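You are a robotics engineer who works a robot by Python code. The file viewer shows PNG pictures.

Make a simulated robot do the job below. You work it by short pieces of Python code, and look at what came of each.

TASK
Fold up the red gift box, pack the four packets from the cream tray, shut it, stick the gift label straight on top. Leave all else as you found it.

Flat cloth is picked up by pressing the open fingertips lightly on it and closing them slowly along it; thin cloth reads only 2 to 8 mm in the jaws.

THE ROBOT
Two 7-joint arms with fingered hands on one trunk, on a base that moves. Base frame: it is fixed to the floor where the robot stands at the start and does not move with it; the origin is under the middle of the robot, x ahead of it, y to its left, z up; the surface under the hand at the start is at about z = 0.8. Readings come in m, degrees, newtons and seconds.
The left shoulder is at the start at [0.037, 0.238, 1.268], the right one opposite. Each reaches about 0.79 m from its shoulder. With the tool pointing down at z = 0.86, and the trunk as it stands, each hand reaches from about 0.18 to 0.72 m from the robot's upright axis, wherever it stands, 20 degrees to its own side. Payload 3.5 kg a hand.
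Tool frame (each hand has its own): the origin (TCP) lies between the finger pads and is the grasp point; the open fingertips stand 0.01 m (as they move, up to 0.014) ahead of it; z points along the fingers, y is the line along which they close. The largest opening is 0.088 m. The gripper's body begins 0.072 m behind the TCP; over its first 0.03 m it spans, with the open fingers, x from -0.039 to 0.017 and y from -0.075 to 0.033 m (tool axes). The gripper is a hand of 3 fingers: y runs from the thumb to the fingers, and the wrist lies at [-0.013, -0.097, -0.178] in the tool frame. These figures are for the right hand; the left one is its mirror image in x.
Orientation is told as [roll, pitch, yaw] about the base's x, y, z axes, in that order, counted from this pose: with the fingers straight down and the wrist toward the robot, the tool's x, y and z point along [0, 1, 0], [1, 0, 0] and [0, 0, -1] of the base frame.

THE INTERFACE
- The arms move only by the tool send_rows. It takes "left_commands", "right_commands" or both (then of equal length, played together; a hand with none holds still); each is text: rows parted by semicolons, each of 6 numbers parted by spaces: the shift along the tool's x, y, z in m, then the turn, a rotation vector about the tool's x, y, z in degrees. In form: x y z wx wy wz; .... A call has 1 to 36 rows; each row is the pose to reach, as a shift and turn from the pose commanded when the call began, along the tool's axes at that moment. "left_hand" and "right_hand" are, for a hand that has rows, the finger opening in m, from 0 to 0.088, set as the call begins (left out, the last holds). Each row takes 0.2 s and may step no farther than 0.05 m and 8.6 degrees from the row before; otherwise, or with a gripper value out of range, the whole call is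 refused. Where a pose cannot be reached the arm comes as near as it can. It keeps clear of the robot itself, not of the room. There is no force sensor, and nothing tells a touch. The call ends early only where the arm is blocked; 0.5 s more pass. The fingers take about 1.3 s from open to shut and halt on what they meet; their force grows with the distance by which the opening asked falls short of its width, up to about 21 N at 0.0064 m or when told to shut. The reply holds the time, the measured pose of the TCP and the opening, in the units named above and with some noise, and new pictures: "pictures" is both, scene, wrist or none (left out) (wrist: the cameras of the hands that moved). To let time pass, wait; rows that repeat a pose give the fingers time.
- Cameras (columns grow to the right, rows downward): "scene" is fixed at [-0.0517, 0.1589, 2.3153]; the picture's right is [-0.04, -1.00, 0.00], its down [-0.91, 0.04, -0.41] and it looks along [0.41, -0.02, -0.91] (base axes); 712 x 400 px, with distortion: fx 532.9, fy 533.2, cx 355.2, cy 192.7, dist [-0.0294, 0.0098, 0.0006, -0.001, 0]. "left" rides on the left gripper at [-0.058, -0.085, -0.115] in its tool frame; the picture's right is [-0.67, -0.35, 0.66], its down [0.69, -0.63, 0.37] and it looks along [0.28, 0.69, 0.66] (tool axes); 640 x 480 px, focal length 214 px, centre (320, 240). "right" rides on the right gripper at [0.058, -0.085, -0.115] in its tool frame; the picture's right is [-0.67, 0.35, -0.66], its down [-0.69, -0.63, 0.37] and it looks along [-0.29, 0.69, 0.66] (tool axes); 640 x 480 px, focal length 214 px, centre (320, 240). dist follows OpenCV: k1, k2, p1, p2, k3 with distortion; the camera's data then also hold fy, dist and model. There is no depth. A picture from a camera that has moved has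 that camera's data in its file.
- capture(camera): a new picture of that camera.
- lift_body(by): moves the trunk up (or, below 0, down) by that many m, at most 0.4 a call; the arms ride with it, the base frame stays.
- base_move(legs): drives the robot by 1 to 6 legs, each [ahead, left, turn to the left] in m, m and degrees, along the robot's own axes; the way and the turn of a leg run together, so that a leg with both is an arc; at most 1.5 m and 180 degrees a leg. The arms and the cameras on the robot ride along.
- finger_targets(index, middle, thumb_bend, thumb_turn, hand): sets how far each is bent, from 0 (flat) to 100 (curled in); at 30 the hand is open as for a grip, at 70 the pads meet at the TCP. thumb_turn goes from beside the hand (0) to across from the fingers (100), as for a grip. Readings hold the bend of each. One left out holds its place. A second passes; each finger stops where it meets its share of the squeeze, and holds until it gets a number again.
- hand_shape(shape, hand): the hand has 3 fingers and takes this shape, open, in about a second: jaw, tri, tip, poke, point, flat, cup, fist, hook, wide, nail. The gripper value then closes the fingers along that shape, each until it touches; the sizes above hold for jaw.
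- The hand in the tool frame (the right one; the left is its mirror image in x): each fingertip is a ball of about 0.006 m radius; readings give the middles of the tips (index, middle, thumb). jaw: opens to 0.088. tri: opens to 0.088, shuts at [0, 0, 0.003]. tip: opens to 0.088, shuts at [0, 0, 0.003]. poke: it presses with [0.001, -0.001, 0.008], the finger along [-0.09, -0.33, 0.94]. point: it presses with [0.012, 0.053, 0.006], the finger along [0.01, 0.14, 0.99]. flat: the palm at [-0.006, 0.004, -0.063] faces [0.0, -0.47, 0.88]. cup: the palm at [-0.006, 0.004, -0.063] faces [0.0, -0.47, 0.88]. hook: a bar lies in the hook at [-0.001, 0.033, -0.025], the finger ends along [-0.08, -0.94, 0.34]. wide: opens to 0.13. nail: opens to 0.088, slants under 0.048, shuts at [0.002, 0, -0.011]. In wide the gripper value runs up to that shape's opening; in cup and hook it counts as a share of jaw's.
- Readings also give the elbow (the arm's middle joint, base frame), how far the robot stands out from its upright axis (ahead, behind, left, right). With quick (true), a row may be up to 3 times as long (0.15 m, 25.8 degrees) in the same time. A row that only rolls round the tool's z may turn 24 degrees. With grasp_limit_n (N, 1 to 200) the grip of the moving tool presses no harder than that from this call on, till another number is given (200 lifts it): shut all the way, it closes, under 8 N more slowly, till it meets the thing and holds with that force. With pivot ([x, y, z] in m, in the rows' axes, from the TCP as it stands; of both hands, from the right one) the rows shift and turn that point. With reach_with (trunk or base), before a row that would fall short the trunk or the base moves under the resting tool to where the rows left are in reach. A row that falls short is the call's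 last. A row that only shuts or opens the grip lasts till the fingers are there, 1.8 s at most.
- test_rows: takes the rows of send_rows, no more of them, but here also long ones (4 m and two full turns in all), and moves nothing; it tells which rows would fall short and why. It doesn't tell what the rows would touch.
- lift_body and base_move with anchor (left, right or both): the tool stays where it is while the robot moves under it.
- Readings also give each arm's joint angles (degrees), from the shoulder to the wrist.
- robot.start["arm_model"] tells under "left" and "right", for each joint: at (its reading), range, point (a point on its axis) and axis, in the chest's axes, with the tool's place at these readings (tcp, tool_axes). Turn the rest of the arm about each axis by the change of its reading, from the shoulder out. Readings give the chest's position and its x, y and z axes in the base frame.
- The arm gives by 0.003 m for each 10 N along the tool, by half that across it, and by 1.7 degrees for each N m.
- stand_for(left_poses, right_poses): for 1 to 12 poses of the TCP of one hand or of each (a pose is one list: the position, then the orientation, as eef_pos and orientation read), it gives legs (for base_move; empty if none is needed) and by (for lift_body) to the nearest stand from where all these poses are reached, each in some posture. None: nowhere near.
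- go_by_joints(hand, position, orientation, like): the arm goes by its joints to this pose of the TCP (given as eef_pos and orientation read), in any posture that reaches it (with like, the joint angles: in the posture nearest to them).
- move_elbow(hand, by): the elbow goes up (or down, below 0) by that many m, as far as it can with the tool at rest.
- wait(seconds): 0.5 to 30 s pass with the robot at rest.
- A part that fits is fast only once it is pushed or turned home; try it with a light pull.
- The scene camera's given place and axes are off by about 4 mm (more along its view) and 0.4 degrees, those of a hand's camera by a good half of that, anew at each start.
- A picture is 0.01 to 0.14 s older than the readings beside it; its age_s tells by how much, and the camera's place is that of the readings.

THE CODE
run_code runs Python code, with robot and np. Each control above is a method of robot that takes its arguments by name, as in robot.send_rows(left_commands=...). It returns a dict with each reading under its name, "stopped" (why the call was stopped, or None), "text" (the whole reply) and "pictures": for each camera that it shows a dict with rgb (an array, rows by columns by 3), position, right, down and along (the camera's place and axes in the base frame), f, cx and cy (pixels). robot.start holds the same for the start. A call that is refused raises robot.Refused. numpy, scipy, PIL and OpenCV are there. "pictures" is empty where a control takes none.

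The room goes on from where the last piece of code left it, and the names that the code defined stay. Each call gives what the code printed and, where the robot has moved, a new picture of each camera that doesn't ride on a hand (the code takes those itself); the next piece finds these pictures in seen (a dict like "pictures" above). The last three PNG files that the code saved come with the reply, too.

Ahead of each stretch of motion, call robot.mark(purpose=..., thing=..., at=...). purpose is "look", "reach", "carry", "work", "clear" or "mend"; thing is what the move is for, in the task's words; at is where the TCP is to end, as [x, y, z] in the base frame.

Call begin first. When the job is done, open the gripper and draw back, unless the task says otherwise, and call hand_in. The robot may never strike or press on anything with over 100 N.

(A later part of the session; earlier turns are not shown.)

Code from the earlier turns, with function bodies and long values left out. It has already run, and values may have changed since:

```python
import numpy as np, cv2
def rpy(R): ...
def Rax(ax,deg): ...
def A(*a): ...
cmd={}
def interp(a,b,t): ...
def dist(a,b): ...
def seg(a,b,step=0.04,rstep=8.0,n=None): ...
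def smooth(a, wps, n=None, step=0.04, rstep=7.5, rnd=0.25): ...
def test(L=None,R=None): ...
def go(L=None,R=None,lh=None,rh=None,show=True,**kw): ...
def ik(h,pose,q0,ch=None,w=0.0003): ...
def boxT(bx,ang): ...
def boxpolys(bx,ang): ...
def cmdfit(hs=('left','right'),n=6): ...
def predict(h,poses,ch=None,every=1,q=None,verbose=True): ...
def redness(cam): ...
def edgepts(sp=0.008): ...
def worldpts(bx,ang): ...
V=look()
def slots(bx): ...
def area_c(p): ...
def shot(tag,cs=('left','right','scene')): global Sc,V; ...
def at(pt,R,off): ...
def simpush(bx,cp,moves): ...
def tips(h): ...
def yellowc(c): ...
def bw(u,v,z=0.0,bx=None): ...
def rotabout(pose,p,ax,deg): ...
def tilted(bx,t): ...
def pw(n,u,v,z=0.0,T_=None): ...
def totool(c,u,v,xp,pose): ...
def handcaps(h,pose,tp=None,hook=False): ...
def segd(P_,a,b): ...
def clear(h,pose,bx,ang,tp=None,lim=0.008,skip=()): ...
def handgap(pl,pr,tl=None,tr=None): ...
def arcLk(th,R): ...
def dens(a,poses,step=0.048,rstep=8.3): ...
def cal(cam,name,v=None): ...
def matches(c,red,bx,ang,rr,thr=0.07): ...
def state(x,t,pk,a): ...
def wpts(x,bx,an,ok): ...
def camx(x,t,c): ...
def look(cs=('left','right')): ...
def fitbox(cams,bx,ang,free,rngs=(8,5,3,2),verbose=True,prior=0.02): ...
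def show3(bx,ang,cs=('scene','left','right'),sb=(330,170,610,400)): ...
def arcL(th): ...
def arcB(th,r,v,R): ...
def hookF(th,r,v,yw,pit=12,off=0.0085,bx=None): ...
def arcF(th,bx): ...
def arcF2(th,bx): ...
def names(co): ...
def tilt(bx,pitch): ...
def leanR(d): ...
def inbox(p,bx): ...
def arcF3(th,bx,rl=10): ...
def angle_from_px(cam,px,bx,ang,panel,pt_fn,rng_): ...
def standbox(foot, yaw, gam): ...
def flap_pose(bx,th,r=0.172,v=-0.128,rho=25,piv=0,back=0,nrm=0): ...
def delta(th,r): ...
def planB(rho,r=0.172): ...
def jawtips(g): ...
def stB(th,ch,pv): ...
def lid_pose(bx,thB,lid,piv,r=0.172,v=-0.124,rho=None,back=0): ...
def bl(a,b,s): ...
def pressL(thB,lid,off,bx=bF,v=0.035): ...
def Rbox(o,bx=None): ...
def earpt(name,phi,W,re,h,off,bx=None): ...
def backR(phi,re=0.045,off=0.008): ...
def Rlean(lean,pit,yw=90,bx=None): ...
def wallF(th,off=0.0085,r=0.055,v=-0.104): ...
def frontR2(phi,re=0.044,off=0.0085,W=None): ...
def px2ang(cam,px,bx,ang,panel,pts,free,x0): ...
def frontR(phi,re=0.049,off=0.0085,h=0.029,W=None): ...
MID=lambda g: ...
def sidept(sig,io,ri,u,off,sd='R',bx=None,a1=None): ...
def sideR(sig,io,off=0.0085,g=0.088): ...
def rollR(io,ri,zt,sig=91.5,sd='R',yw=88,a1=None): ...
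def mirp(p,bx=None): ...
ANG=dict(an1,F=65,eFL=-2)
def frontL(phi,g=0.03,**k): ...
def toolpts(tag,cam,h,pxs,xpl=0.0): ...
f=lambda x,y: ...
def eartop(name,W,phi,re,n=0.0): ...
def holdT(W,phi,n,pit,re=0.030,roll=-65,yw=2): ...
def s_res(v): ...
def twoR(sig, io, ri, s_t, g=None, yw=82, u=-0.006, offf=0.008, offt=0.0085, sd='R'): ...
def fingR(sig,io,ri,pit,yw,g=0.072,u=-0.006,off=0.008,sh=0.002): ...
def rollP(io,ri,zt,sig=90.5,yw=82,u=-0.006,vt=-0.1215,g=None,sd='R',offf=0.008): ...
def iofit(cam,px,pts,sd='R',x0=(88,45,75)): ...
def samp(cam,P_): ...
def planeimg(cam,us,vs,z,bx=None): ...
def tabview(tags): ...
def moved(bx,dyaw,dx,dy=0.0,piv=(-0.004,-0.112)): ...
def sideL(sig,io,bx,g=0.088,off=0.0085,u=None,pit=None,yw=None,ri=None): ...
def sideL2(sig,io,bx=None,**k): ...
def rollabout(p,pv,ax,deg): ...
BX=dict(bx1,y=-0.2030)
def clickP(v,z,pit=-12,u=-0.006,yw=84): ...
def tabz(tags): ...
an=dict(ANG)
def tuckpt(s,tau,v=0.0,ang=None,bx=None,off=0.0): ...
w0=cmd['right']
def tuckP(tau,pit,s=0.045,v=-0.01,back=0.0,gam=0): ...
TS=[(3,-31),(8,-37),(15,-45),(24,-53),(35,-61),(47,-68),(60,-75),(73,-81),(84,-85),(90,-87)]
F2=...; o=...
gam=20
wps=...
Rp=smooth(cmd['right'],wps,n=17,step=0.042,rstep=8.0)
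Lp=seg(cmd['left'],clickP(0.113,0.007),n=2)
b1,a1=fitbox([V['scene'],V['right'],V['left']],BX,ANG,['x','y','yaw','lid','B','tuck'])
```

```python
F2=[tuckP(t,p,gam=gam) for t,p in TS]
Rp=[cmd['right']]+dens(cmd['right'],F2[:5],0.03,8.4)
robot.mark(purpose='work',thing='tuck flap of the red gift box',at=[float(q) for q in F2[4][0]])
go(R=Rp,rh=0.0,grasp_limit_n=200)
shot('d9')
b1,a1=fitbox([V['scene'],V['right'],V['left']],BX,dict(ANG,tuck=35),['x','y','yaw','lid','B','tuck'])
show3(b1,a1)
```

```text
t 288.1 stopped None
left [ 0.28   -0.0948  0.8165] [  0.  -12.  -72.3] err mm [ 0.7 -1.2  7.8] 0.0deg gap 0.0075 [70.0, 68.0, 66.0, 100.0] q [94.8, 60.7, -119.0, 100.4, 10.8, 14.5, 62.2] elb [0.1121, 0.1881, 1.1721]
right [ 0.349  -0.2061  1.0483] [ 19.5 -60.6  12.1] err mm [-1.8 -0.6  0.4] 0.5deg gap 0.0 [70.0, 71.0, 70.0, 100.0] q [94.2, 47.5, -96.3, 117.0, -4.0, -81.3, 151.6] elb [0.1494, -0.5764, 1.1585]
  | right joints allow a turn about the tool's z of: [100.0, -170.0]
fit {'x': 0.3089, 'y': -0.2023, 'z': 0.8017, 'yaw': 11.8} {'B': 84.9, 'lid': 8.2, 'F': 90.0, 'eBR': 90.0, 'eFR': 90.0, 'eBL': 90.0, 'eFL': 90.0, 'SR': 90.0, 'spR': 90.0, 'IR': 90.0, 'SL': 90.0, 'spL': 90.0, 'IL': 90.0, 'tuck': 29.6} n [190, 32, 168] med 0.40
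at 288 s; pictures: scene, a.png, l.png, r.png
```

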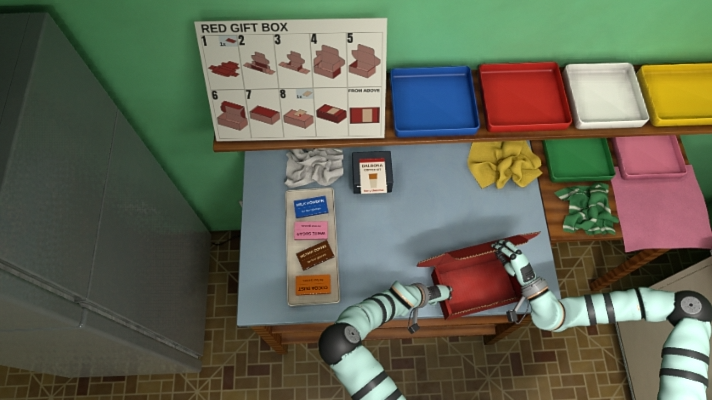

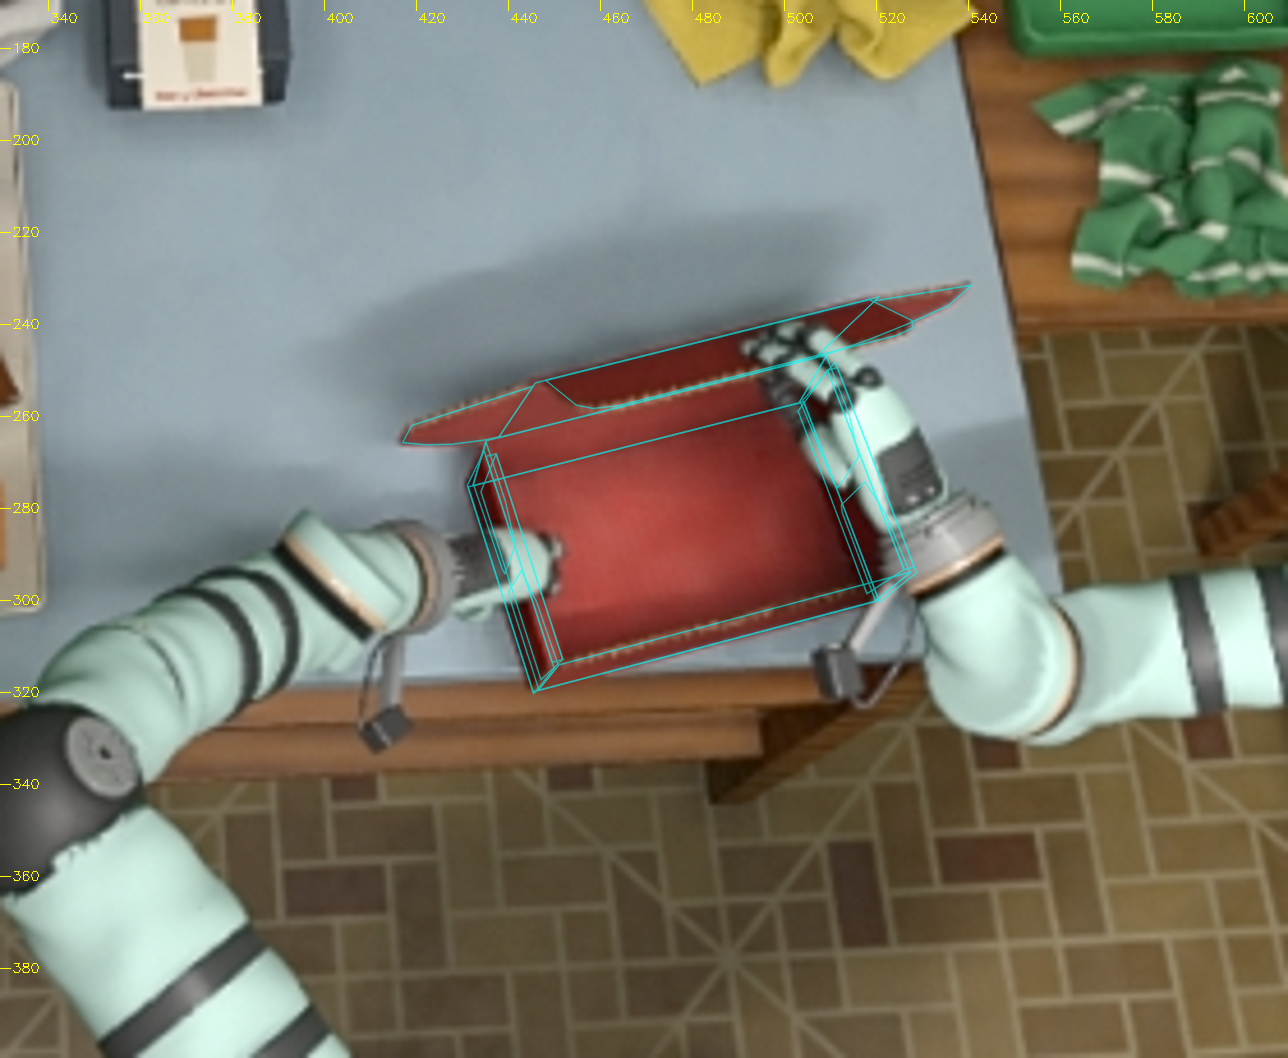

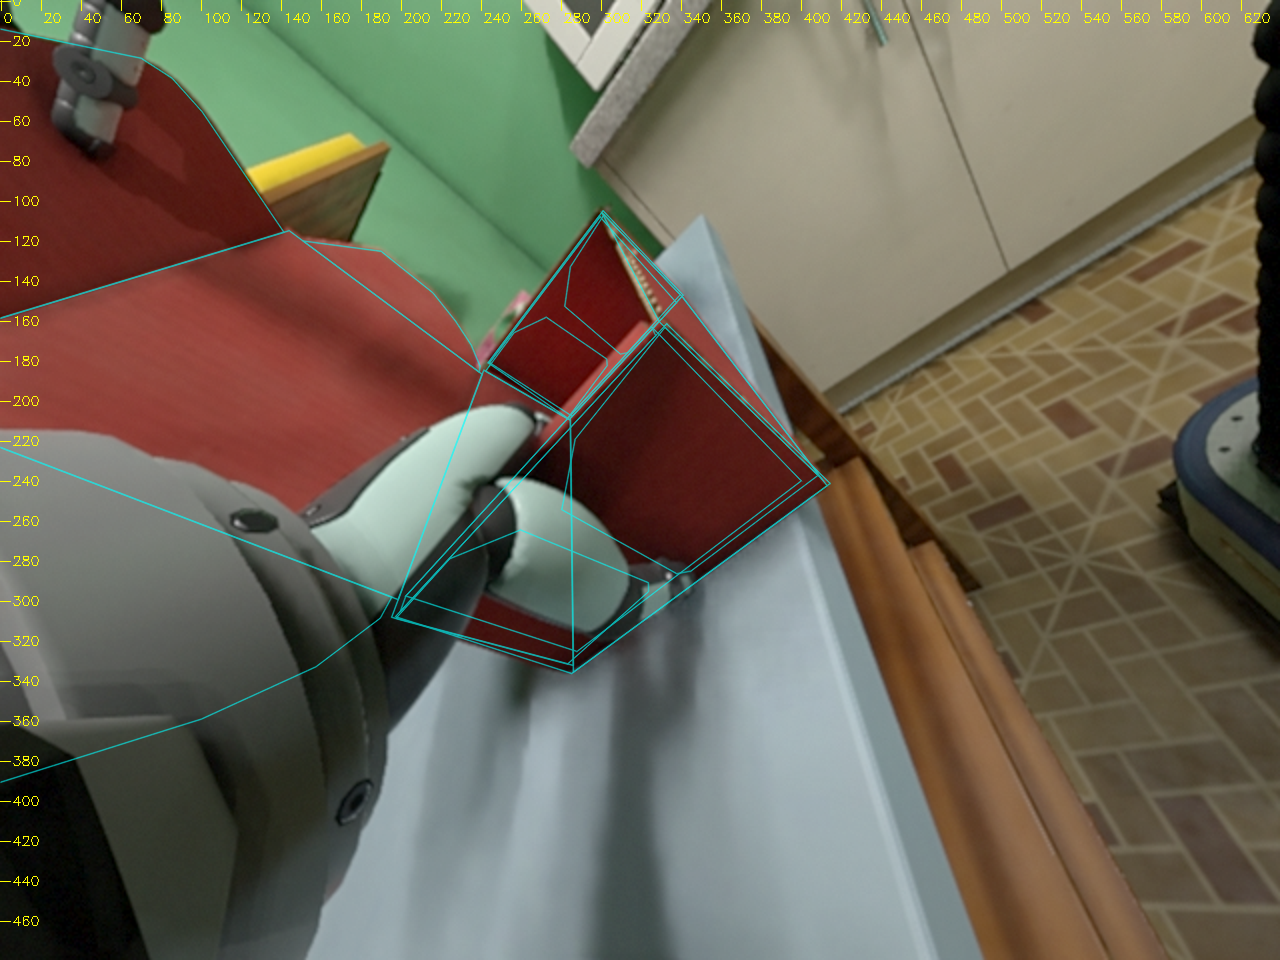

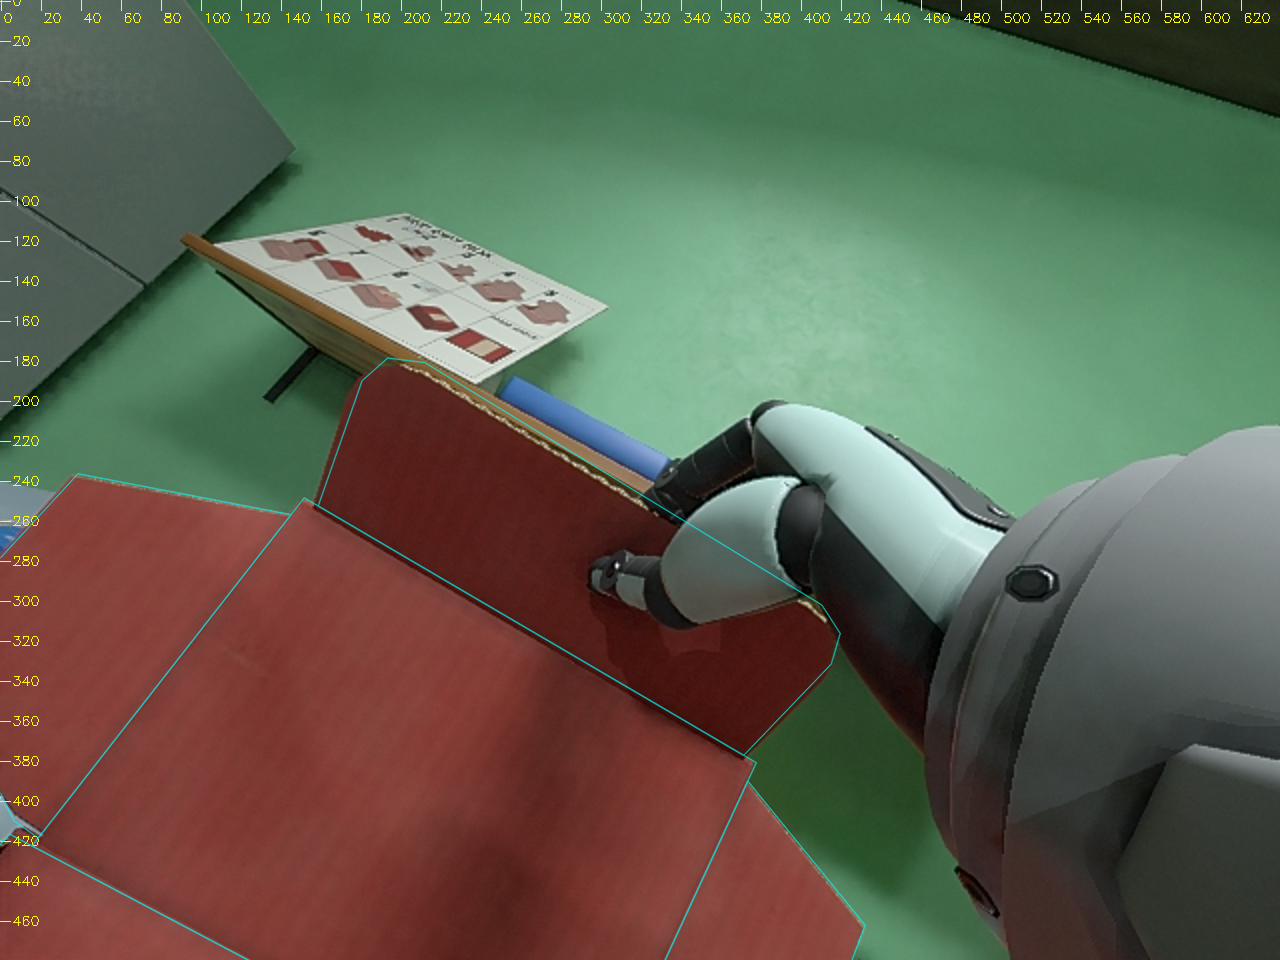

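```python
Rp=dens(cmd['right'],F2[5:],0.03,8.4)
print(test(None,Rp).split('\n')[0])
robot.mark(purpose='work',thing='tuck flap of the red gift box',at=[float(q) for q in F2[-1][0]])
go(R=Rp)
shot('d10')
b1,a1=fitbox([V['scene'],V['right'],V['left']],BX,dict(ANG,tuck=88),['x','y','yaw','lid','B','tuck'])
show3(b1,a1,cs=('scene','right'))
```

```text
every row is in reach
t 289.6 stopped None
left [ 0.28   -0.0948  0.8165] [  0.  -12.  -72.3] err mm [ 0.7 -1.2  7.8] 0.0deg gap 0.0075 [70.0, 68.0, 66.0, 100.0] q [94.6, 60.6, -118.9, 100.2, 10.8, 14.6, 62.2] elb [0.1121, 0.1881, 1.1721]
right [ 0.3315 -0.2085  1.0125] [ 24.3 -87.5   7.3] err mm [-1.1  0.7  3.1] 0.6deg gap 0.0 [71.0, 70.0, 70.0, 100.0] q [74.5, 39.1, -93.7, 103.1, -42.1, -93.5, 159.6] elb [0.1366, -0.5691, 1.0496]
  | right joints allow a turn about the tool's z of: [110.0, -200.0]
fit {'x': 0.3089, 'y': -0.2027, 'z': 0.8017, 'yaw': 11.7} {'B': 85.7, 'lid': 5.3, 'F': 90.0, 'eBR': 90.0, 'eFR': 90.0, 'eBL': 90.0, 'eFL': 90.0, 'SR': 90.0, 'spR': 90.0, 'IR': 90.0, 'SL': 90.0, 'spL': 90.0, 'IL': 90.0, 'tuck': 89.5} n [185, 32, 159] med 0.39
at 290 s; pictures: scene, a.png, r.png
```

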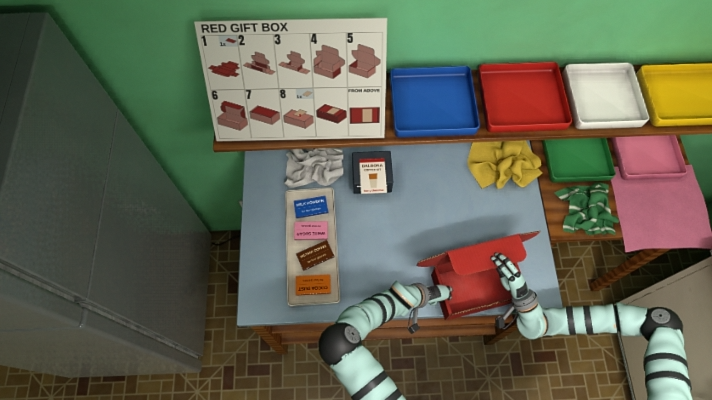

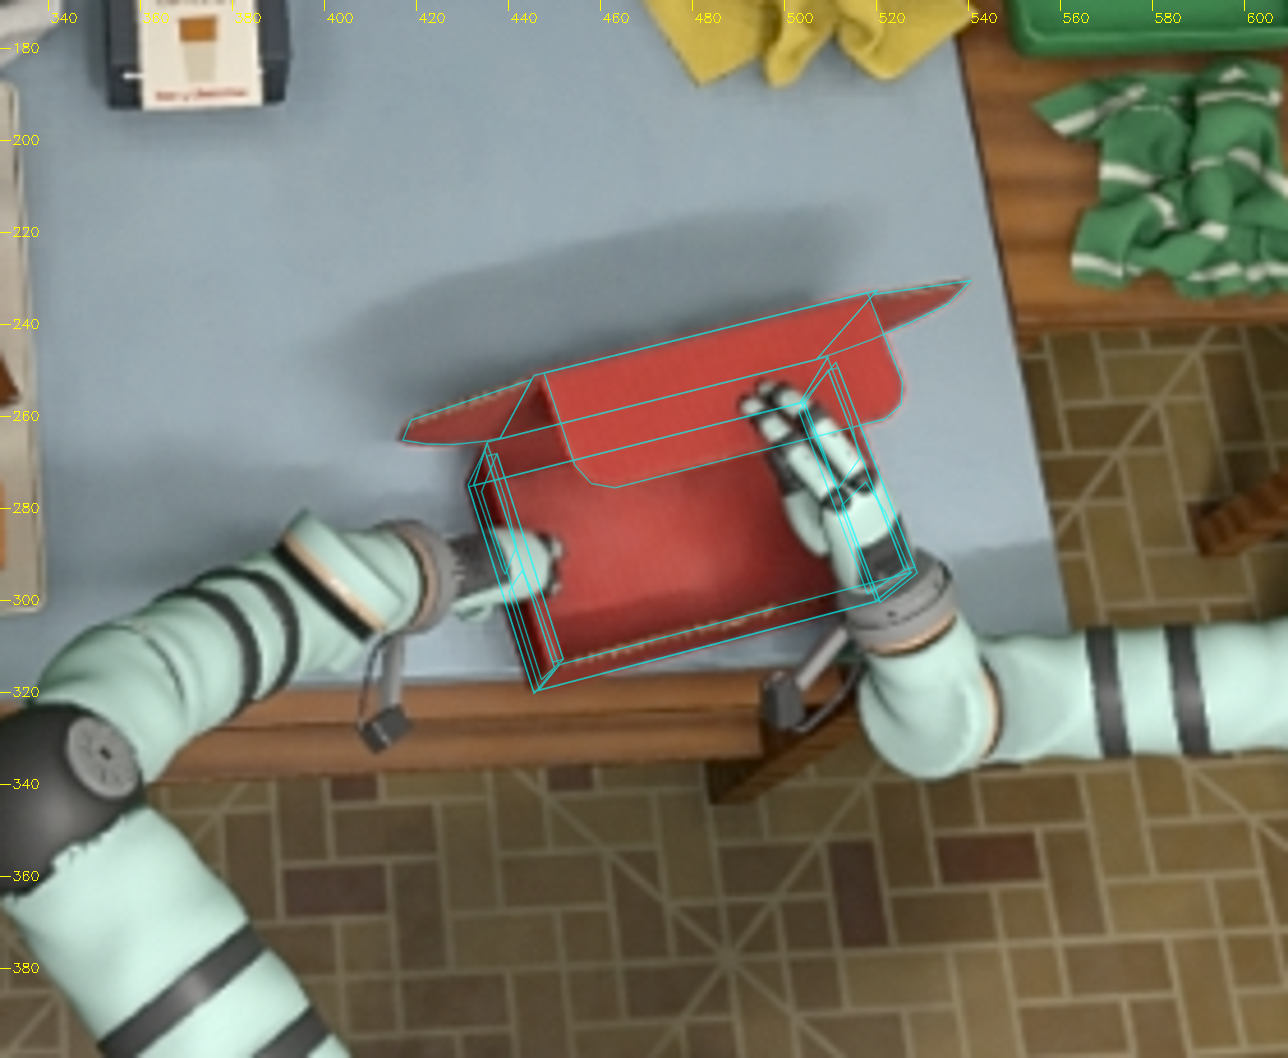

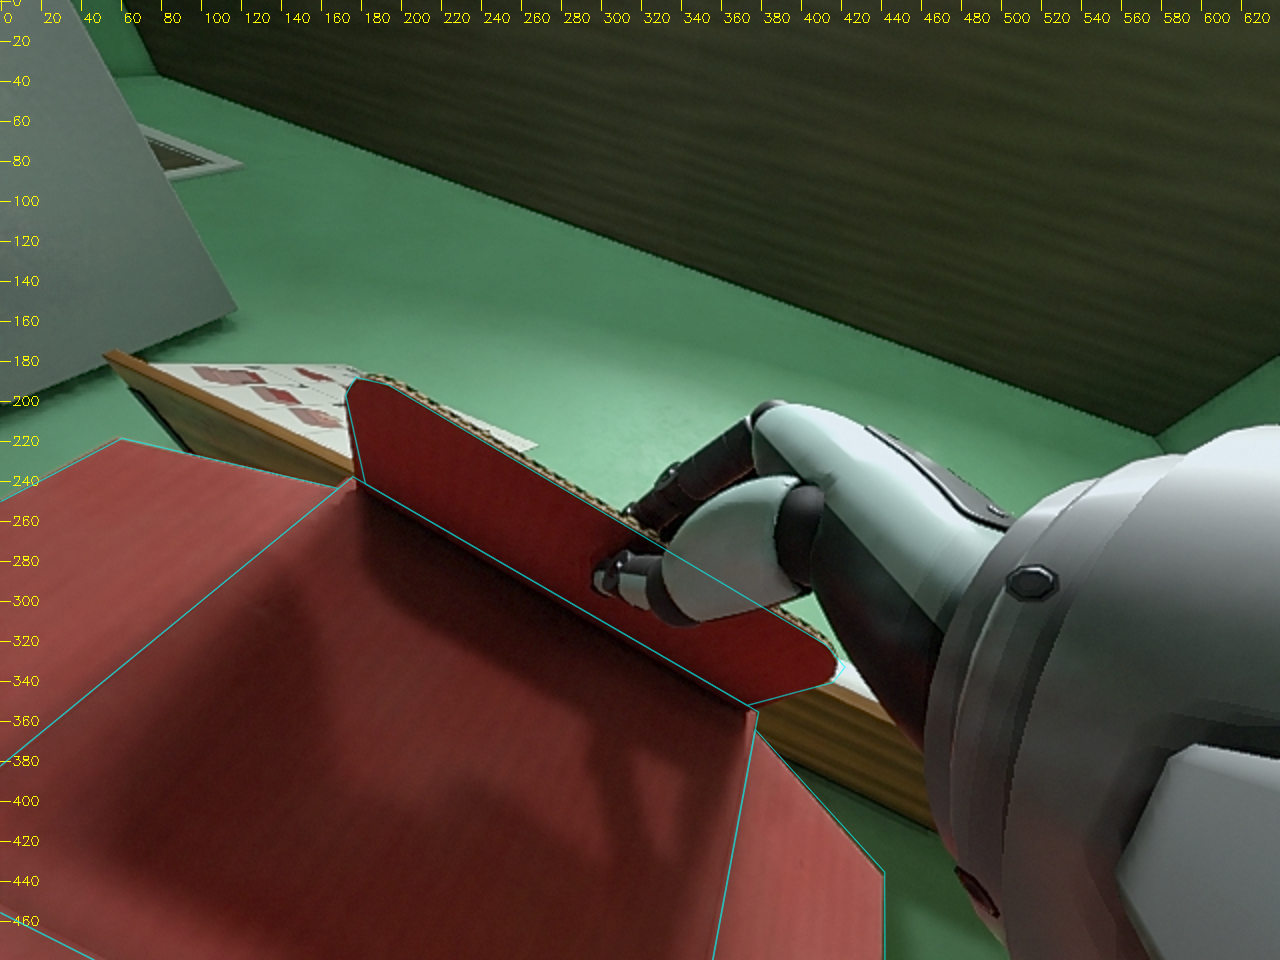

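```python
BX.update(x=0.3087,y=-0.2027,yaw=11.7);ANG.update(B=85.3,lid=5.8,tuck=50)
BT=dict(BX,yaw=0.0,x=0.312,y=-0.212)
def flapP(sd,dl,lam,lead=0,gm=35,back=0.0,bx=None,l=0.083,d=0.046,Bang=None):
    s_=1 if sd=='L' else -1;Bang=ANG['B'] if Bang is None else Bang
    Rl,tl=boxT(bx or BX,dict(B=Bang,lid=lam+90-Bang))['lid']
    el=Rl[:,0];vv=Rl[:,1]*s_;ni=Rl[:,2]
    ed=lambda a:np.cos(np.radians(a))*vv+np.sin(np.radians(a))*ni
    P_=Rl@A(0.1445+l,s_*0.1025,0)+tl+d*ed(dl)
    zt=-(np.cos(np.radians(gm))*ed(dl+lead)+np.sin(np.radians(gm))*el);yt=ed(dl+lead+90)
    Rm=np.c_[np.cross(yt,zt),yt,zt]
    return (P_-zt*(0.003+back),Rm)
FS=[(0,1,26,35),(4,1,29,35),(10,1,31,35),(20,1,29,35),(32,1,25,35),(45,1,20,36),(58,1,15,37),(72,1,9,38),(86,1,3,39),(100,1,-3,40)]
LS=[(100,8,-4,41),(100,16,-5,43),(100,24,-6,46),(99,32,-6,49),(98,39,-6,52),(97,45,-6,55)]
for sd,h in(('R','right'),('L','left')):
    m_=A(1,1,1) if sd=='R' else A(-1,1,1)
    pre=flapP(sd,0,1,26,35,0.05,BT);print(sd,inbox(pre[0],BT).round(3),np.round(rpy(pre[1])),dist(cmd[h],pre))
    for f in FS+LS:
        p=flapP(sd,*f,bx=BT);an=dict(ANG,lid=f[1]+90-ANG['B'],dL=f[0],dR=f[0])
        print(f,inbox(p[0],BT).round(3),clear(h,p,BT,an,jawtips(0.003)*m_,0.015))
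rest=(bw(-0.05,-0.20,0.25,BT),interp(cmd['right'],flapP('R',0,1,26,35,0.05,BT),0.55)[1]);print(np.round(rpy(rest[1])))
seqR=seg(cmd['right'],rest)+seg(rest,flapP('R',0,1,26,35,0.05,BT))+[flapP('R',*f,bx=BT) for f in FS+LS]
o=predict('right',seqR);print([np.round(x[0]).astype(int).tolist() for x in o[::4]]);print([x[2][3].round(2).tolist() for x in o[::4]])
print(test(None,seqR[::2]+[seqR[-1]]))
```

```text
R [ 0.052 -0.188  0.191] [-55.   1. 154.] (np.float64(0.1935781332349496), np.float64(109.19833412936676))
(0, 1, 26, 35) [ 0.07  -0.151  0.162] thumb3/dR:-3 middle3/dR:-2 index3/dR:1 middle2/dR:7 thumb2/dR:9 index2/dR:13
(4, 1, 29, 35) [ 0.067 -0.15   0.162] thumb3/dR:-4 middle3/dR:-3 index3/dR:1 middle2/dR:7 thumb2/dR:9 index2/dR:14
(10, 1, 31, 35) [ 0.062 -0.15   0.162] thumb3/dR:-5 middle3/dR:-3 index3/dR:1 middle2/dR:7 thumb2/dR:9 index2/dR:14
(20, 1, 29, 35) [ 0.054 -0.147  0.162] thumb3/dR:-4 middle3/dR:-3 index3/dR:1 middle2/dR:7 thumb2/dR:9 index2/dR:14
(32, 1, 25, 35) [ 0.045 -0.143  0.162] middle3/dR:-2 thumb3/dR:-2 index3/dR:1 middle2/dR:7 thumb2/dR:9 index2/dR:13
(45, 1, 20, 36) [ 0.037 -0.136  0.162] middle3/dR:-2 thumb3/dR:-1 index3/dR:1 middle2/dR:7 thumb2/dR:9 index2/dR:13
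(58, 1, 15, 37) [ 0.03  -0.128  0.162] middle3/dR:-1 thumb3/dR:0 index3/dR:1 middle2/dR:7 thumb2/dR:10 index2/dR:12
(72, 1, 9, 38) [ 0.025 -0.117  0.162] middle3/dR:-1 thumb3/dR:0 index3/dR:1 middle2/dR:6 index2/dR:11 thumb2/dR:11
(86, 1, 3, 39) [ 0.023 -0.106  0.162] index3/dR:0 middle3/dR:0 thumb3/dR:0 middle2/dR:6 index2/dR:9 thumb2/dR:13
(100, 1, -3, 40) [ 0.024 -0.094  0.162] index3/dR:0 thumb3/dR:0 middle3/dR:1 middle2/dR:5 index2/dR:8 thumb2/dR:15
(100, 8, -4, 41) [ 0.014 -0.094  0.155] index3/dR:0 thumb3/dR:0 middle3/dR:1 middle2/dR:5 index2/dR:8
(100, 16, -5, 43) [ 0.004 -0.094  0.146] index3/dR:0 thumb3/dR:0 middle3/dR:1 middle2/dR:5 index2/dR:7
(100, 24, -6, 46) [-0.005 -0.094  0.136] index3/dR:0 thumb3/dR:0 middle3/dR:1 middle2/dR:5 index2/dR:7
(99, 32, -6, 49) [-0.012 -0.095  0.125] index3/dR:0 thumb3/dR:0 middle3/dR:1 middle2/dR:5 index2/dR:7
(98, 39, -6, 52) [-0.018 -0.096  0.114] index3/dR:0 thumb3/dR:0 middle3/dR:1 middle2/dR:5 index2/dR:7
(97, 45, -6, 55) [-0.021 -0.097  0.105] index3/dR:0 thumb3/dR:0 middle3/dR:1 middle2/dR:5 index2/dR:7 index1/F:15
L [0.052 0.188 0.191] [  55.    1. -154.] (np.float64(0.21382347911502475), np.float64(91.98337104029743))
(0, 1, 26, 35) [0.07  0.151 0.162] thumb3/dL:-3 middle3/dL:-2 index3/dL:1 middle2/dL:7 thumb2/dL:9 index2/dL:13
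(4, 1, 29, 35) [0.067 0.15  0.162] thumb3/dL:-4 middle3/dL:-3 index3/dL:1 middle2/dL:7 thumb2/dL:9 index2/dL:14
(10, 1, 31, 35) [0.062 0.15  0.162] thumb3/dL:-5 middle3/dL:-3 index3/dL:1 middle2/dL:7 thumb2/dL:9 index2/dL:14
(20, 1, 29, 35) [0.054 0.147 0.162] thumb3/dL:-4 middle3/dL:-3 index3/dL:1 middle2/dL:7 thumb2/dL:9 index2/dL:14
(32, 1, 25, 35) [0.045 0.143 0.162] middle3/dL:-2 thumb3/dL:-2 index3/dL:1 middle2/dL:7 thumb2/dL:9 index2/dL:13
(45, 1, 20, 36) [0.037 0.136 0.162] middle3/dL:-2 thumb3/dL:-1 index3/dL:1 middle2/dL:7 thumb2/dL:9 index2/dL:13
(58, 1, 15, 37) [0.03  0.128 0.162] middle3/dL:-1 thumb3/dL:0 index3/dL:1 middle2/dL:7 thumb2/dL:10 index2/dL:12
(72, 1, 9, 38) [0.025 0.117 0.162] middle3/dL:-1 thumb3/dL:0 index3/dL:1 middle2/dL:6 index2/dL:11 thumb2/dL:11
(86, 1, 3, 39) [0.023 0.106 0.162] index3/dL:0 middle3/dL:0 thumb3/dL:0 middle2/dL:6 index2/dL:9 thumb2/dL:13
(100, 1, -3, 40) [0.024 0.094 0.162] index3/dL:0 thumb3/dL:0 middle3/dL:1 middle2/dL:5 index2/dL:8 thumb2/dL:15
(100, 8, -4, 41) [0.014 0.094 0.155] index3/dL:0 thumb3/dL:0 middle3/dL:1 middle2/dL:5 index2/dL:8
(100, 16, -5, 43) [0.004 0.094 0.146] index3/dL:0 thumb3/dL:0 middle3/dL:1 middle2/dL:5 index2/dL:7
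(100, 24, -6, 46) [-0.005  0.094  0.136] index3/dL:0 thumb3/dL:0 middle3/dL:1 middle2/dL:5 index2/dL:7
(99, 32, -6, 49) [-0.012  0.095  0.125] index3/dL:0 thumb3/dL:0 middle3/dL:1 middle2/dL:5 index2/dL:7
(98, 39, -6, 52) [-0.018  0.096  0.114] index3/dL:0 thumb3/dL:0 middle3/dL:1 middle2/dL:5 index2/dL:7
(97, 45, -6, 55) [-0.021  0.097  0.105] index3/dL:0 thumb3/dL:0 middle3/dL:1 middle2/dL:5 index2/dL:7 index1/F:15
[-72. -39. 134.]
right max err 22.4mm 14.7deg elbow z min 1.078 end [ 0.16  -0.527  1.205] wrist z 0.929 1.085 q [ 109.   38. -142.  124.   -8.  -96.   96.]
[[78, 46, -99, 106, -48, -90, 161], [80, 73, -100, 113, -89, -68, 170], [117, 76, -145, 110, -99, -80, 170], [118, 63, -145, 91, -116, -78, 170], [116, 51, -145, 80, -118, -70, 170], [123, 59, -142, 104, -105, -34, 157], [134, 42, -145, 120, -8, -43, 105], [116, 40, -142, 127, -5, -86, 98]]
[[0.13, -0.6, 1.08], [0.06, -0.7, 1.15], [0.05, -0.68, 1.26], [0.09, -0.63, 1.26], [0.13, -0.58, 1.25], [0.1, -0.6, 1.29], [0.11, -0.51, 1.33], [0.15, -0.52, 1.25]]
right hand would fall short: row 3, 4, 5, 6, 7, 8, 9, 10 (row 3: joint 7 at its end (1 is at the shoulder); short by 0.007 m and 2.0 degrees; another posture of the arm reaches the last pose; with reach_with the robot looks for a place from which the rows are in reach)
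right fingertips at the last pose, as now bent (base frame): [[0.294, -0.305, 0.901], [0.297, -0.305, 0.915], [0.293, -0.315, 0.906]]
at 290 s; pictures: scene
```

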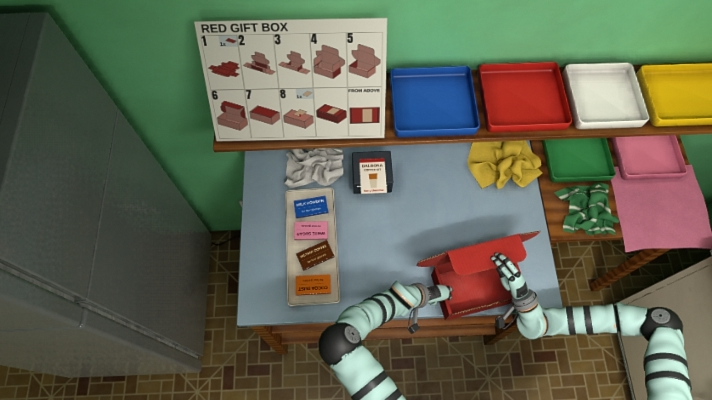

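```python
rng=np.random.default_rng(0)
lo=np.array([r[0] for r in robot.start['arm_model']['right']['range']]);hi=np.array([r[1] for r in robot.start['arm_model']['right']['range']]);print(lo,hi)
def fams(h,seq,n=60,ch=None):
    out=[]
    for i in range(n):
        q=np.r_[rng.uniform(30,130),rng.uniform(10,80),rng.uniform(-130,-30),rng.uniform(40,120),rng.uniform(-160,160,3)]
        for k in range(3): q,e,pts=ik(h,seq[0],q,ch)
        if e[0]>0.001 or e[1]>0.5: continue
        o=predict(h,seq,ch,q=q,verbose=False);Q=np.array([x[0] for x in o])
        out.append((max(x[1][0] for x in o)*1000+max(x[1][1] for x in o),np.minimum(Q-lo,hi-Q).min(),Q,np.array([x[2][3] for x in o])))
    return sorted(out,key=lambda x:(round(x[0]),-x[1]))
seqP=[flapP('R',0,1,26,35,0.05,BT)]+[flapP('R',*f,bx=BT) for f in FS+LS]
for e,m,Q,E in fams('right',seqP,40)[:25]: print('%.1f %.0f'%(e,m),Q[0].round().astype(int),Q[6].round().astype(int),Q[10].round().astype(int),Q[-1].round().astype(int),E[0].round(2),E[-1].round(2))
```

```text
[ -66.  -23. -147.    2. -164. -164. -172.] [170. 147. 147. 144. 164. 164. 172.]
0.2 17 [ 81  59 -71  63 -57 100 -12] [ 78  71 -77 105 -52  24  55] [ 122   54 -128  120    7  -39   75] [  96   50 -127  125  -17  -82   76] [ 0.11 -0.64  1.13] [ 0.14 -0.59  1.16]
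0.1 16 [ 91  60 -91  63 -41  96 -18] [ 92  72 -96 105 -20  18  30] [ 111   60 -113  121   19  -39   54] [  84   56 -111  125  -22  -71   61] [ 0.12 -0.64  1.17] [ 0.12 -0.63  1.12]
0.1 16 [ 92  60 -93  63 -39  96 -19] [ 93  72 -98 105 -16  18  27] [ 109   60 -111  121   20  -40   51] [  82   57 -109  125  -22  -70   60] [ 0.12 -0.63  1.17] [ 0.11 -0.64  1.12]
0.1 16 [ 93  60 -95  63 -38  96 -20] [ 94  72 -99 105 -14  18  25] [ 108   60 -110  121   21  -40   50] [  81   57 -108  125  -22  -69   59] [ 0.12 -0.63  1.17] [ 0.11 -0.64  1.11]
0.1 16 [ 94  60 -97  63 -37  96 -21] [  95   72 -100  105  -11   18   23] [ 107   61 -109  121   23  -40   48] [  79   57 -106  125  -23  -68   57] [ 0.12 -0.63  1.18] [ 0.11 -0.64  1.11]
0.1 16 [ 109   54 -129   62  -14   97  -35] [ 110   68 -121  105   32   21  -17] [ 87  63 -85 121  37 -46  25] [ 58  58 -81 125 -23 -54  35] [ 0.13 -0.6   1.22] [ 0.06 -0.67  1.04]
0.1 16 [ 100   59 -109   63  -28   95  -25] [ 100   71 -107  105    4   18    9] [ 100   62 -100  121   29  -42   39] [ 72  59 -97 125 -23 -63  49] [ 0.12 -0.62  1.2 ] [ 0.09 -0.66  1.08]
0.1 16 [ 101   58 -111   63  -26   95  -27] [ 101   71 -109  105    8   18    6] [ 98  62 -98 121  30 -42  37] [ 70  59 -95 125 -23 -62  47] [ 0.12 -0.62  1.2 ] [ 0.09 -0.66  1.08]
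0.1 12 [ 111   53 -135   62   -9   98  -39] [ 114   66 -127  105   42   24  -25] [ 84  62 -80 121  40 -48  21] [ 54  58 -77 125 -22 -52  30] [ 0.13 -0.59  1.23] [ 0.05 -0.67  1.03]
0.0 9 [  61   33   -3   62  155 -142  -85] [  40   13    8  103  100 -111  -70] [  35   -3   -2  119   53 -104  -45] [  8   8 -16 123  43 -46 -91] [ 0.12 -0.58  1.01] [-0.13 -0.5   0.83]
0.0 2 [  64   46  -28   62  162 -120 -105] [ 43  46 -21 104 106 -67 -79] [ 43  31 -25 119  57 -82 -21] [ 18  32 -32 124  15 -35 -48] [ 0.11 -0.62  1.05] [-0.07 -0.61  0.88]
0.0 2 [  64   46  -28   62  162 -120 -105] [ 43  46 -21 104 106 -67 -79] [ 43  31 -25 119  57 -82 -21] [ 18  32 -32 124  15 -35 -48] [ 0.11 -0.62  1.05] [-0.07 -0.61  0.88]
0.0 2 [  64   46  -28   62  162 -120 -105] [ 43  46 -21 104 106 -67 -79] [ 43  31 -25 119  57 -82 -21] [ 18  32 -32 124  15 -35 -48] [ 0.11 -0.62  1.05] [-0.07 -0.61  0.88]
0.0 2 [  64   46  -28   62  162 -120 -105] [ 43  46 -21 104 106 -67 -79] [ 43  31 -25 119  57 -82 -21] [ 18  32 -32 124  15 -35 -48] [ 0.11 -0.62  1.05] [-0.07 -0.61  0.88]
0.2 2 [ 114   49 -145   62   -2  101  -44] [ 122   60 -140  104   56   32  -39] [ 134   42 -145  120  150   43  -97] [ 111   35 -145  124  114   99 -141] [ 0.14 -0.57  1.24] [ 0.16 -0.51  1.21]
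0.2 2 [ 114   49 -145   62   -2  101  -44] [ 122   60 -140  104   56   32  -39] [ 134   42 -145  120  150   43  -97] [ 111   35 -145  124  114   99 -141] [ 0.14 -0.57  1.24] [ 0.16 -0.51  1.21]
0.2 2 [ 114   49 -145   62   -2  101  -44] [ 122   60 -140  104   56   32  -39] [ 134   42 -145  120  150   43  -97] [ 111   35 -145  124  114   99 -141] [ 0.14 -0.57  1.24] [ 0.16 -0.51  1.21]
0.1 2 [  61   26    9   62  160 -162  -68] [  49  -11   33  104   99 -147  -63] [  37  -21   10  119   47 -111  -60] [   4  -12   -4  123   54  -61 -111] [ 0.12 -0.55  1.  ] [-0.15 -0.4   0.84]
0.1 2 [  61   26    9   62  160 -162  -68] [  49  -11   33  104   99 -147  -63] [  37  -21   10  119   47 -111  -60] [   4  -12   -4  123   54  -61 -111] [ 0.12 -0.55  1.  ] [-0.15 -0.4   0.84]
0.1 2 [  61   26    9   62  160 -162  -68] [  49  -11   33  104   99 -147  -63] [  37  -21   10  119   47 -111  -60] [   4  -12   -4  123   54  -61 -111] [ 0.12 -0.55  1.  ] [-0.15 -0.4   0.84]
13.6 2 [ 78  57 -64  63 -63 102 -10] [ 69  69 -66 105 -66  29  63] [  63   55  -54  120 -162   60  150] [   6   -2  -10  123 -159   54   49] [ 0.11 -0.64  1.12] [-0.14 -0.45  0.83]
13.6 2 [ 75  56 -59  62 -67 104  -9] [ 63  67 -56 105 -76  35  67] [  59   52  -49  120 -162   63  144] [   6   -2  -10  123 -159   54   49] [ 0.11 -0.64  1.11] [-0.14 -0.45  0.83]
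13.6 2 [ 71  54 -48  62 -77 108  -7] [ 51  58 -37 104 -94  50  69] [  56   50  -46  120 -162   65  140] [   6   -2  -10  123 -159   54   49] [ 0.11 -0.64  1.09] [-0.14 -0.45  0.83]
13.6 2 [ 68  51 -40  62 -86 112  -6] [  44   48  -24  104 -108   64   66] [  55   49  -44  120 -162   66  138] [   6   -2  -10  123 -159   54   49] [ 0.11 -0.63  1.07] [-0.14 -0.45  0.83]
13.6 2 [  63   43  -22   62 -106  124   -8] [  39   28   -4  103 -132   91   53] [  54   48  -43  120 -162   67  136] [   6   -2  -10  123 -159   54   49] [ 0.11 -0.61  1.04] [-0.14 -0.45  0.83]
at 290 s; pictures: none, as the robot has not moved
```

```python
rel=[tuckP(85,-85,gam=gam),tuckP(77,-80,gam=gam),tuckP(70,-76,gam=gam,back=0.004),tuckP(66,-72,gam=gam,back=0.022),tuckP(64,-67,gam=gam,back=0.05)]
for p,g in zip(rel,(0.03,0.04,0.045,0.045,0.045)): print(inbox(p[0],BX).round(3),clear('right',p,BX,ANG,jawtips(g),0.012))
for yw,pit in((75,-25),(85,-20)):
    rest=(bw(-0.05,-0.20,0.235,BT),Rbox([0,pit,yw],BT))
    mid=(bw(-0.045,-0.075,0.255),Rbox([0,-52,35]))
    Rp=smooth(rel[2],rel[3:]+[mid,rest],step=0.04,rstep=8)
    print(len(Rp),[clear('right',p,BX,ANG,jawtips(0.045),0.02) for p in Rp])
    o=predict('right',rel[:3]+Rp+seg(rest,seqP[0])+seqP[1:]);print([np.round(x[0]).astype(int).tolist() for x in o[::3]])
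    print(test(None,rel[:3]+Rp[1::2]+[rest]+seg(rest,seqP[0],n=3)+seqP[1:]))
```

```text
[ 0.023 -0.011  0.212] middle3/tuck:-2 middle2/tuck:0 index2/tuck:1 index3/tuck:1 middle1/tuck:9
[ 0.024 -0.011  0.218] index2/tuck:-7 middle2/tuck:-7 index3/tuck:-5 middle3/tuck:-5 middle1/tuck:3 index1/tuck:9
[ 0.021 -0.012  0.225] middle2/tuck:0 index2/tuck:1 index3/tuck:2 middle3/tuck:2 middle1/tuck:8
[ 0.007 -0.019  0.233] index3/tuck:0 middle3/tuck:2 middle2/tuck:6 index2/tuck:11
[-0.016 -0.028  0.247] 
11 ['index3/tuck:0 middle3/tuck:1 middle2/tuck:7 index2/tuck:12', 'middle3/tuck:13 index3/tuck:17', '', '', '', '', '', '', '', '', '']
right max err 7.9mm 5.7deg elbow z min 0.830 end [-0.141 -0.449  0.83 ] wrist z 0.931 1.157 q [   6.   -2.  -10.  123. -159.   54.   49.]
[[75, 40, -94, 104, -40, -92, 158], [80, 48, -91, 119, -22, -87, 149], [93, 69, -98, 133, -22, -58, 143], [86, 85, -84, 127, -55, -8, 150], [68, 87, -58, 113, -46, 41, 110], [66, 82, -55, 104, -46, 55, 86], [66, 73, -53, 92, -50, 70, 55], [69, 65, -54, 78, -57, 87, 24], [76, 57, -59, 63, -67, 103, -9], [68, 57, -54, 77, -63, 75, 16], [64, 67, -57, 105, -75, 34, 66], [58, 58, -49, 119, -148, 51, 136], [34, 38, -27, 123, -162, 59, 112], [8, -3, -9, 124, -162, 58, 52]]
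every row is in reach
right fingertips at the last pose, as now bent (base frame): [[0.294, -0.305, 0.901], [0.297, -0.305, 0.915], [0.293, -0.315, 0.906]]
12 ['index3/tuck:0 middle3/tuck:1 middle2/tuck:8 index2/tuck:13', 'middle3/tuck:14 index3/tuck:18', '', '', '', '', '', '', '', '', '', '']
right max err 7.9mm 5.7deg elbow z min 0.830 end [-0.141 -0.449  0.83 ] wrist z 0.931 1.171 q [   6.   -2.  -10.  123. -159.   54.   49.]
[[75, 40, -94, 104, -40, -92, 158], [80, 48, -91, 120, -22, -87, 149], [93, 70, -98, 133, -23, -56, 143], [80, 84, -77, 126, -54, -3, 144], [71, 84, -59, 111, -48, 44, 109], [74, 81, -60, 101, -52, 64, 90], [71, 74, -57, 92, -53, 73, 62], [72, 67, -57, 81, -57, 85, 33], [75, 59, -59, 68, -63, 98, 2], [73, 53, -58, 66, -64, 88, 2], [63, 65, -54, 97, -65, 46, 44], [60, 63, -53, 116, -128, 38, 123], [50, 50, -42, 122, -162, 59, 135], [12, 5, -11, 124, -162, 59, 65]]
every row is in reach
right fingertips at the last pose, as now bent (base frame): [[0.294, -0.305, 0.901], [0.297, -0.305, 0.915], [0.293, -0.315, 0.906]]
at 290 s; pictures: scene
```

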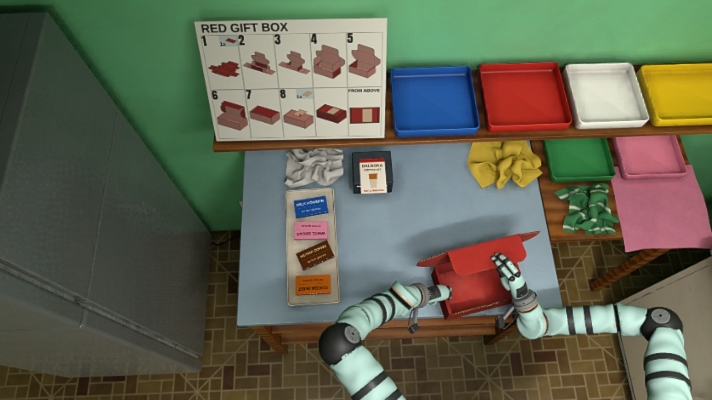

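```python
rel=[tuckP(84,-84,gam=gam),tuckP(74,-78,gam=gam),tuckP(65,-72,gam=gam,back=0.004),tuckP(60,-67,gam=gam,back=0.022),tuckP(58,-62,gam=gam,back=0.05)]
rest=(bw(-0.05,-0.20,0.235,BT),Rbox([0,-22,80],BT))
mid=(bw(-0.045,-0.075,0.26),Rbox([0,-50,35]))
Rp=rel[:3]+smooth(rel[2],rel[3:]+[mid,rest],step=0.04,rstep=7.6)
print([clear('right',p,BX,ANG,jawtips(0.06),0.012) for p in Rp[2:]])
def clickB(bx,v,z,pit=-12,u=-0.006,yw=84): return (bw(u,v,z,bx),Rbox([0,pit,-yw],bx))
Lp=[cmd['left']]*4+[clickP(0.113,0.011),clickP(0.113,0.0135)]
for t in (0.08,0.25,0.48,0.72,0.91,1.0):
    bb={k:BX[k]+(BT[k]-BX[k])*t for k in('x','y','z','yaw')};Lp.append(clickB(bb,0.113,0.0135))
print(len(Lp),len(Rp),test(Lp,Rp).split('\n')[0])
robot.mark(purpose='clear',thing='tuck flap of the red gift box',at=[float(q) for q in rest[0]])
go(L=Lp,R=Rp,rh=0.06)
shot('d11')
b1,a1=fitbox([V['scene'],V['right'],V['left']],BT,ANG,['x','y','yaw','lid','B','tuck'])
show3(b1,a1)
```

```text
['middle2/tuck:12', '', '', '', '', '', '', '', '', '', '', '', '']
12 15 every row is in reach
t 293.7 stopped None
left [ 0.3056 -0.1021  0.8168] [  0.  -11.8 -83.8] err mm [-0.4 -3.1  1.6] 0.3deg gap 0.0074 [70.0, 68.0, 66.0, 100.0] q [97.1, 53.0, -122.5, 86.0, 2.0, 34.5, 57.7] elb [0.1344, 0.15, 1.173]
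right [ 0.2623 -0.4108  1.036 ] [ -0.1 -22.1  79.9] err mm [ 0.3  1.2 -0.7] 0.2deg gap 0.0607 [43.0, 43.0, 42.0, 99.0] q [68.0, 84.2, -53.7, 108.0, -54.1, 56.5, 107.1] elb [0.0061, -0.7308, 1.1631]
  | left joints allow a turn about the tool's z of: [260.0, -140.0] / right joints allow a turn about the tool's z of: [30.0, -310.0]
fit {'x': 0.3133, 'y': -0.2129, 'z': 0.8017, 'yaw': 0.1} {'B': 84.5, 'lid': 8.3, 'F': 90.0, 'eBR': 90.0, 'eFR': 90.0, 'eBL': 90.0, 'eFL': 90.0, 'SR': 90.0, 'spR': 90.0, 'IR': 90.0, 'SL': 90.0, 'spL': 90.0, 'IL': 90.0, 'tuck': 41.1} n [253, 224, 186] med 0.41
at 294 s; pictures: scene, a.png, l.png, r.png
```

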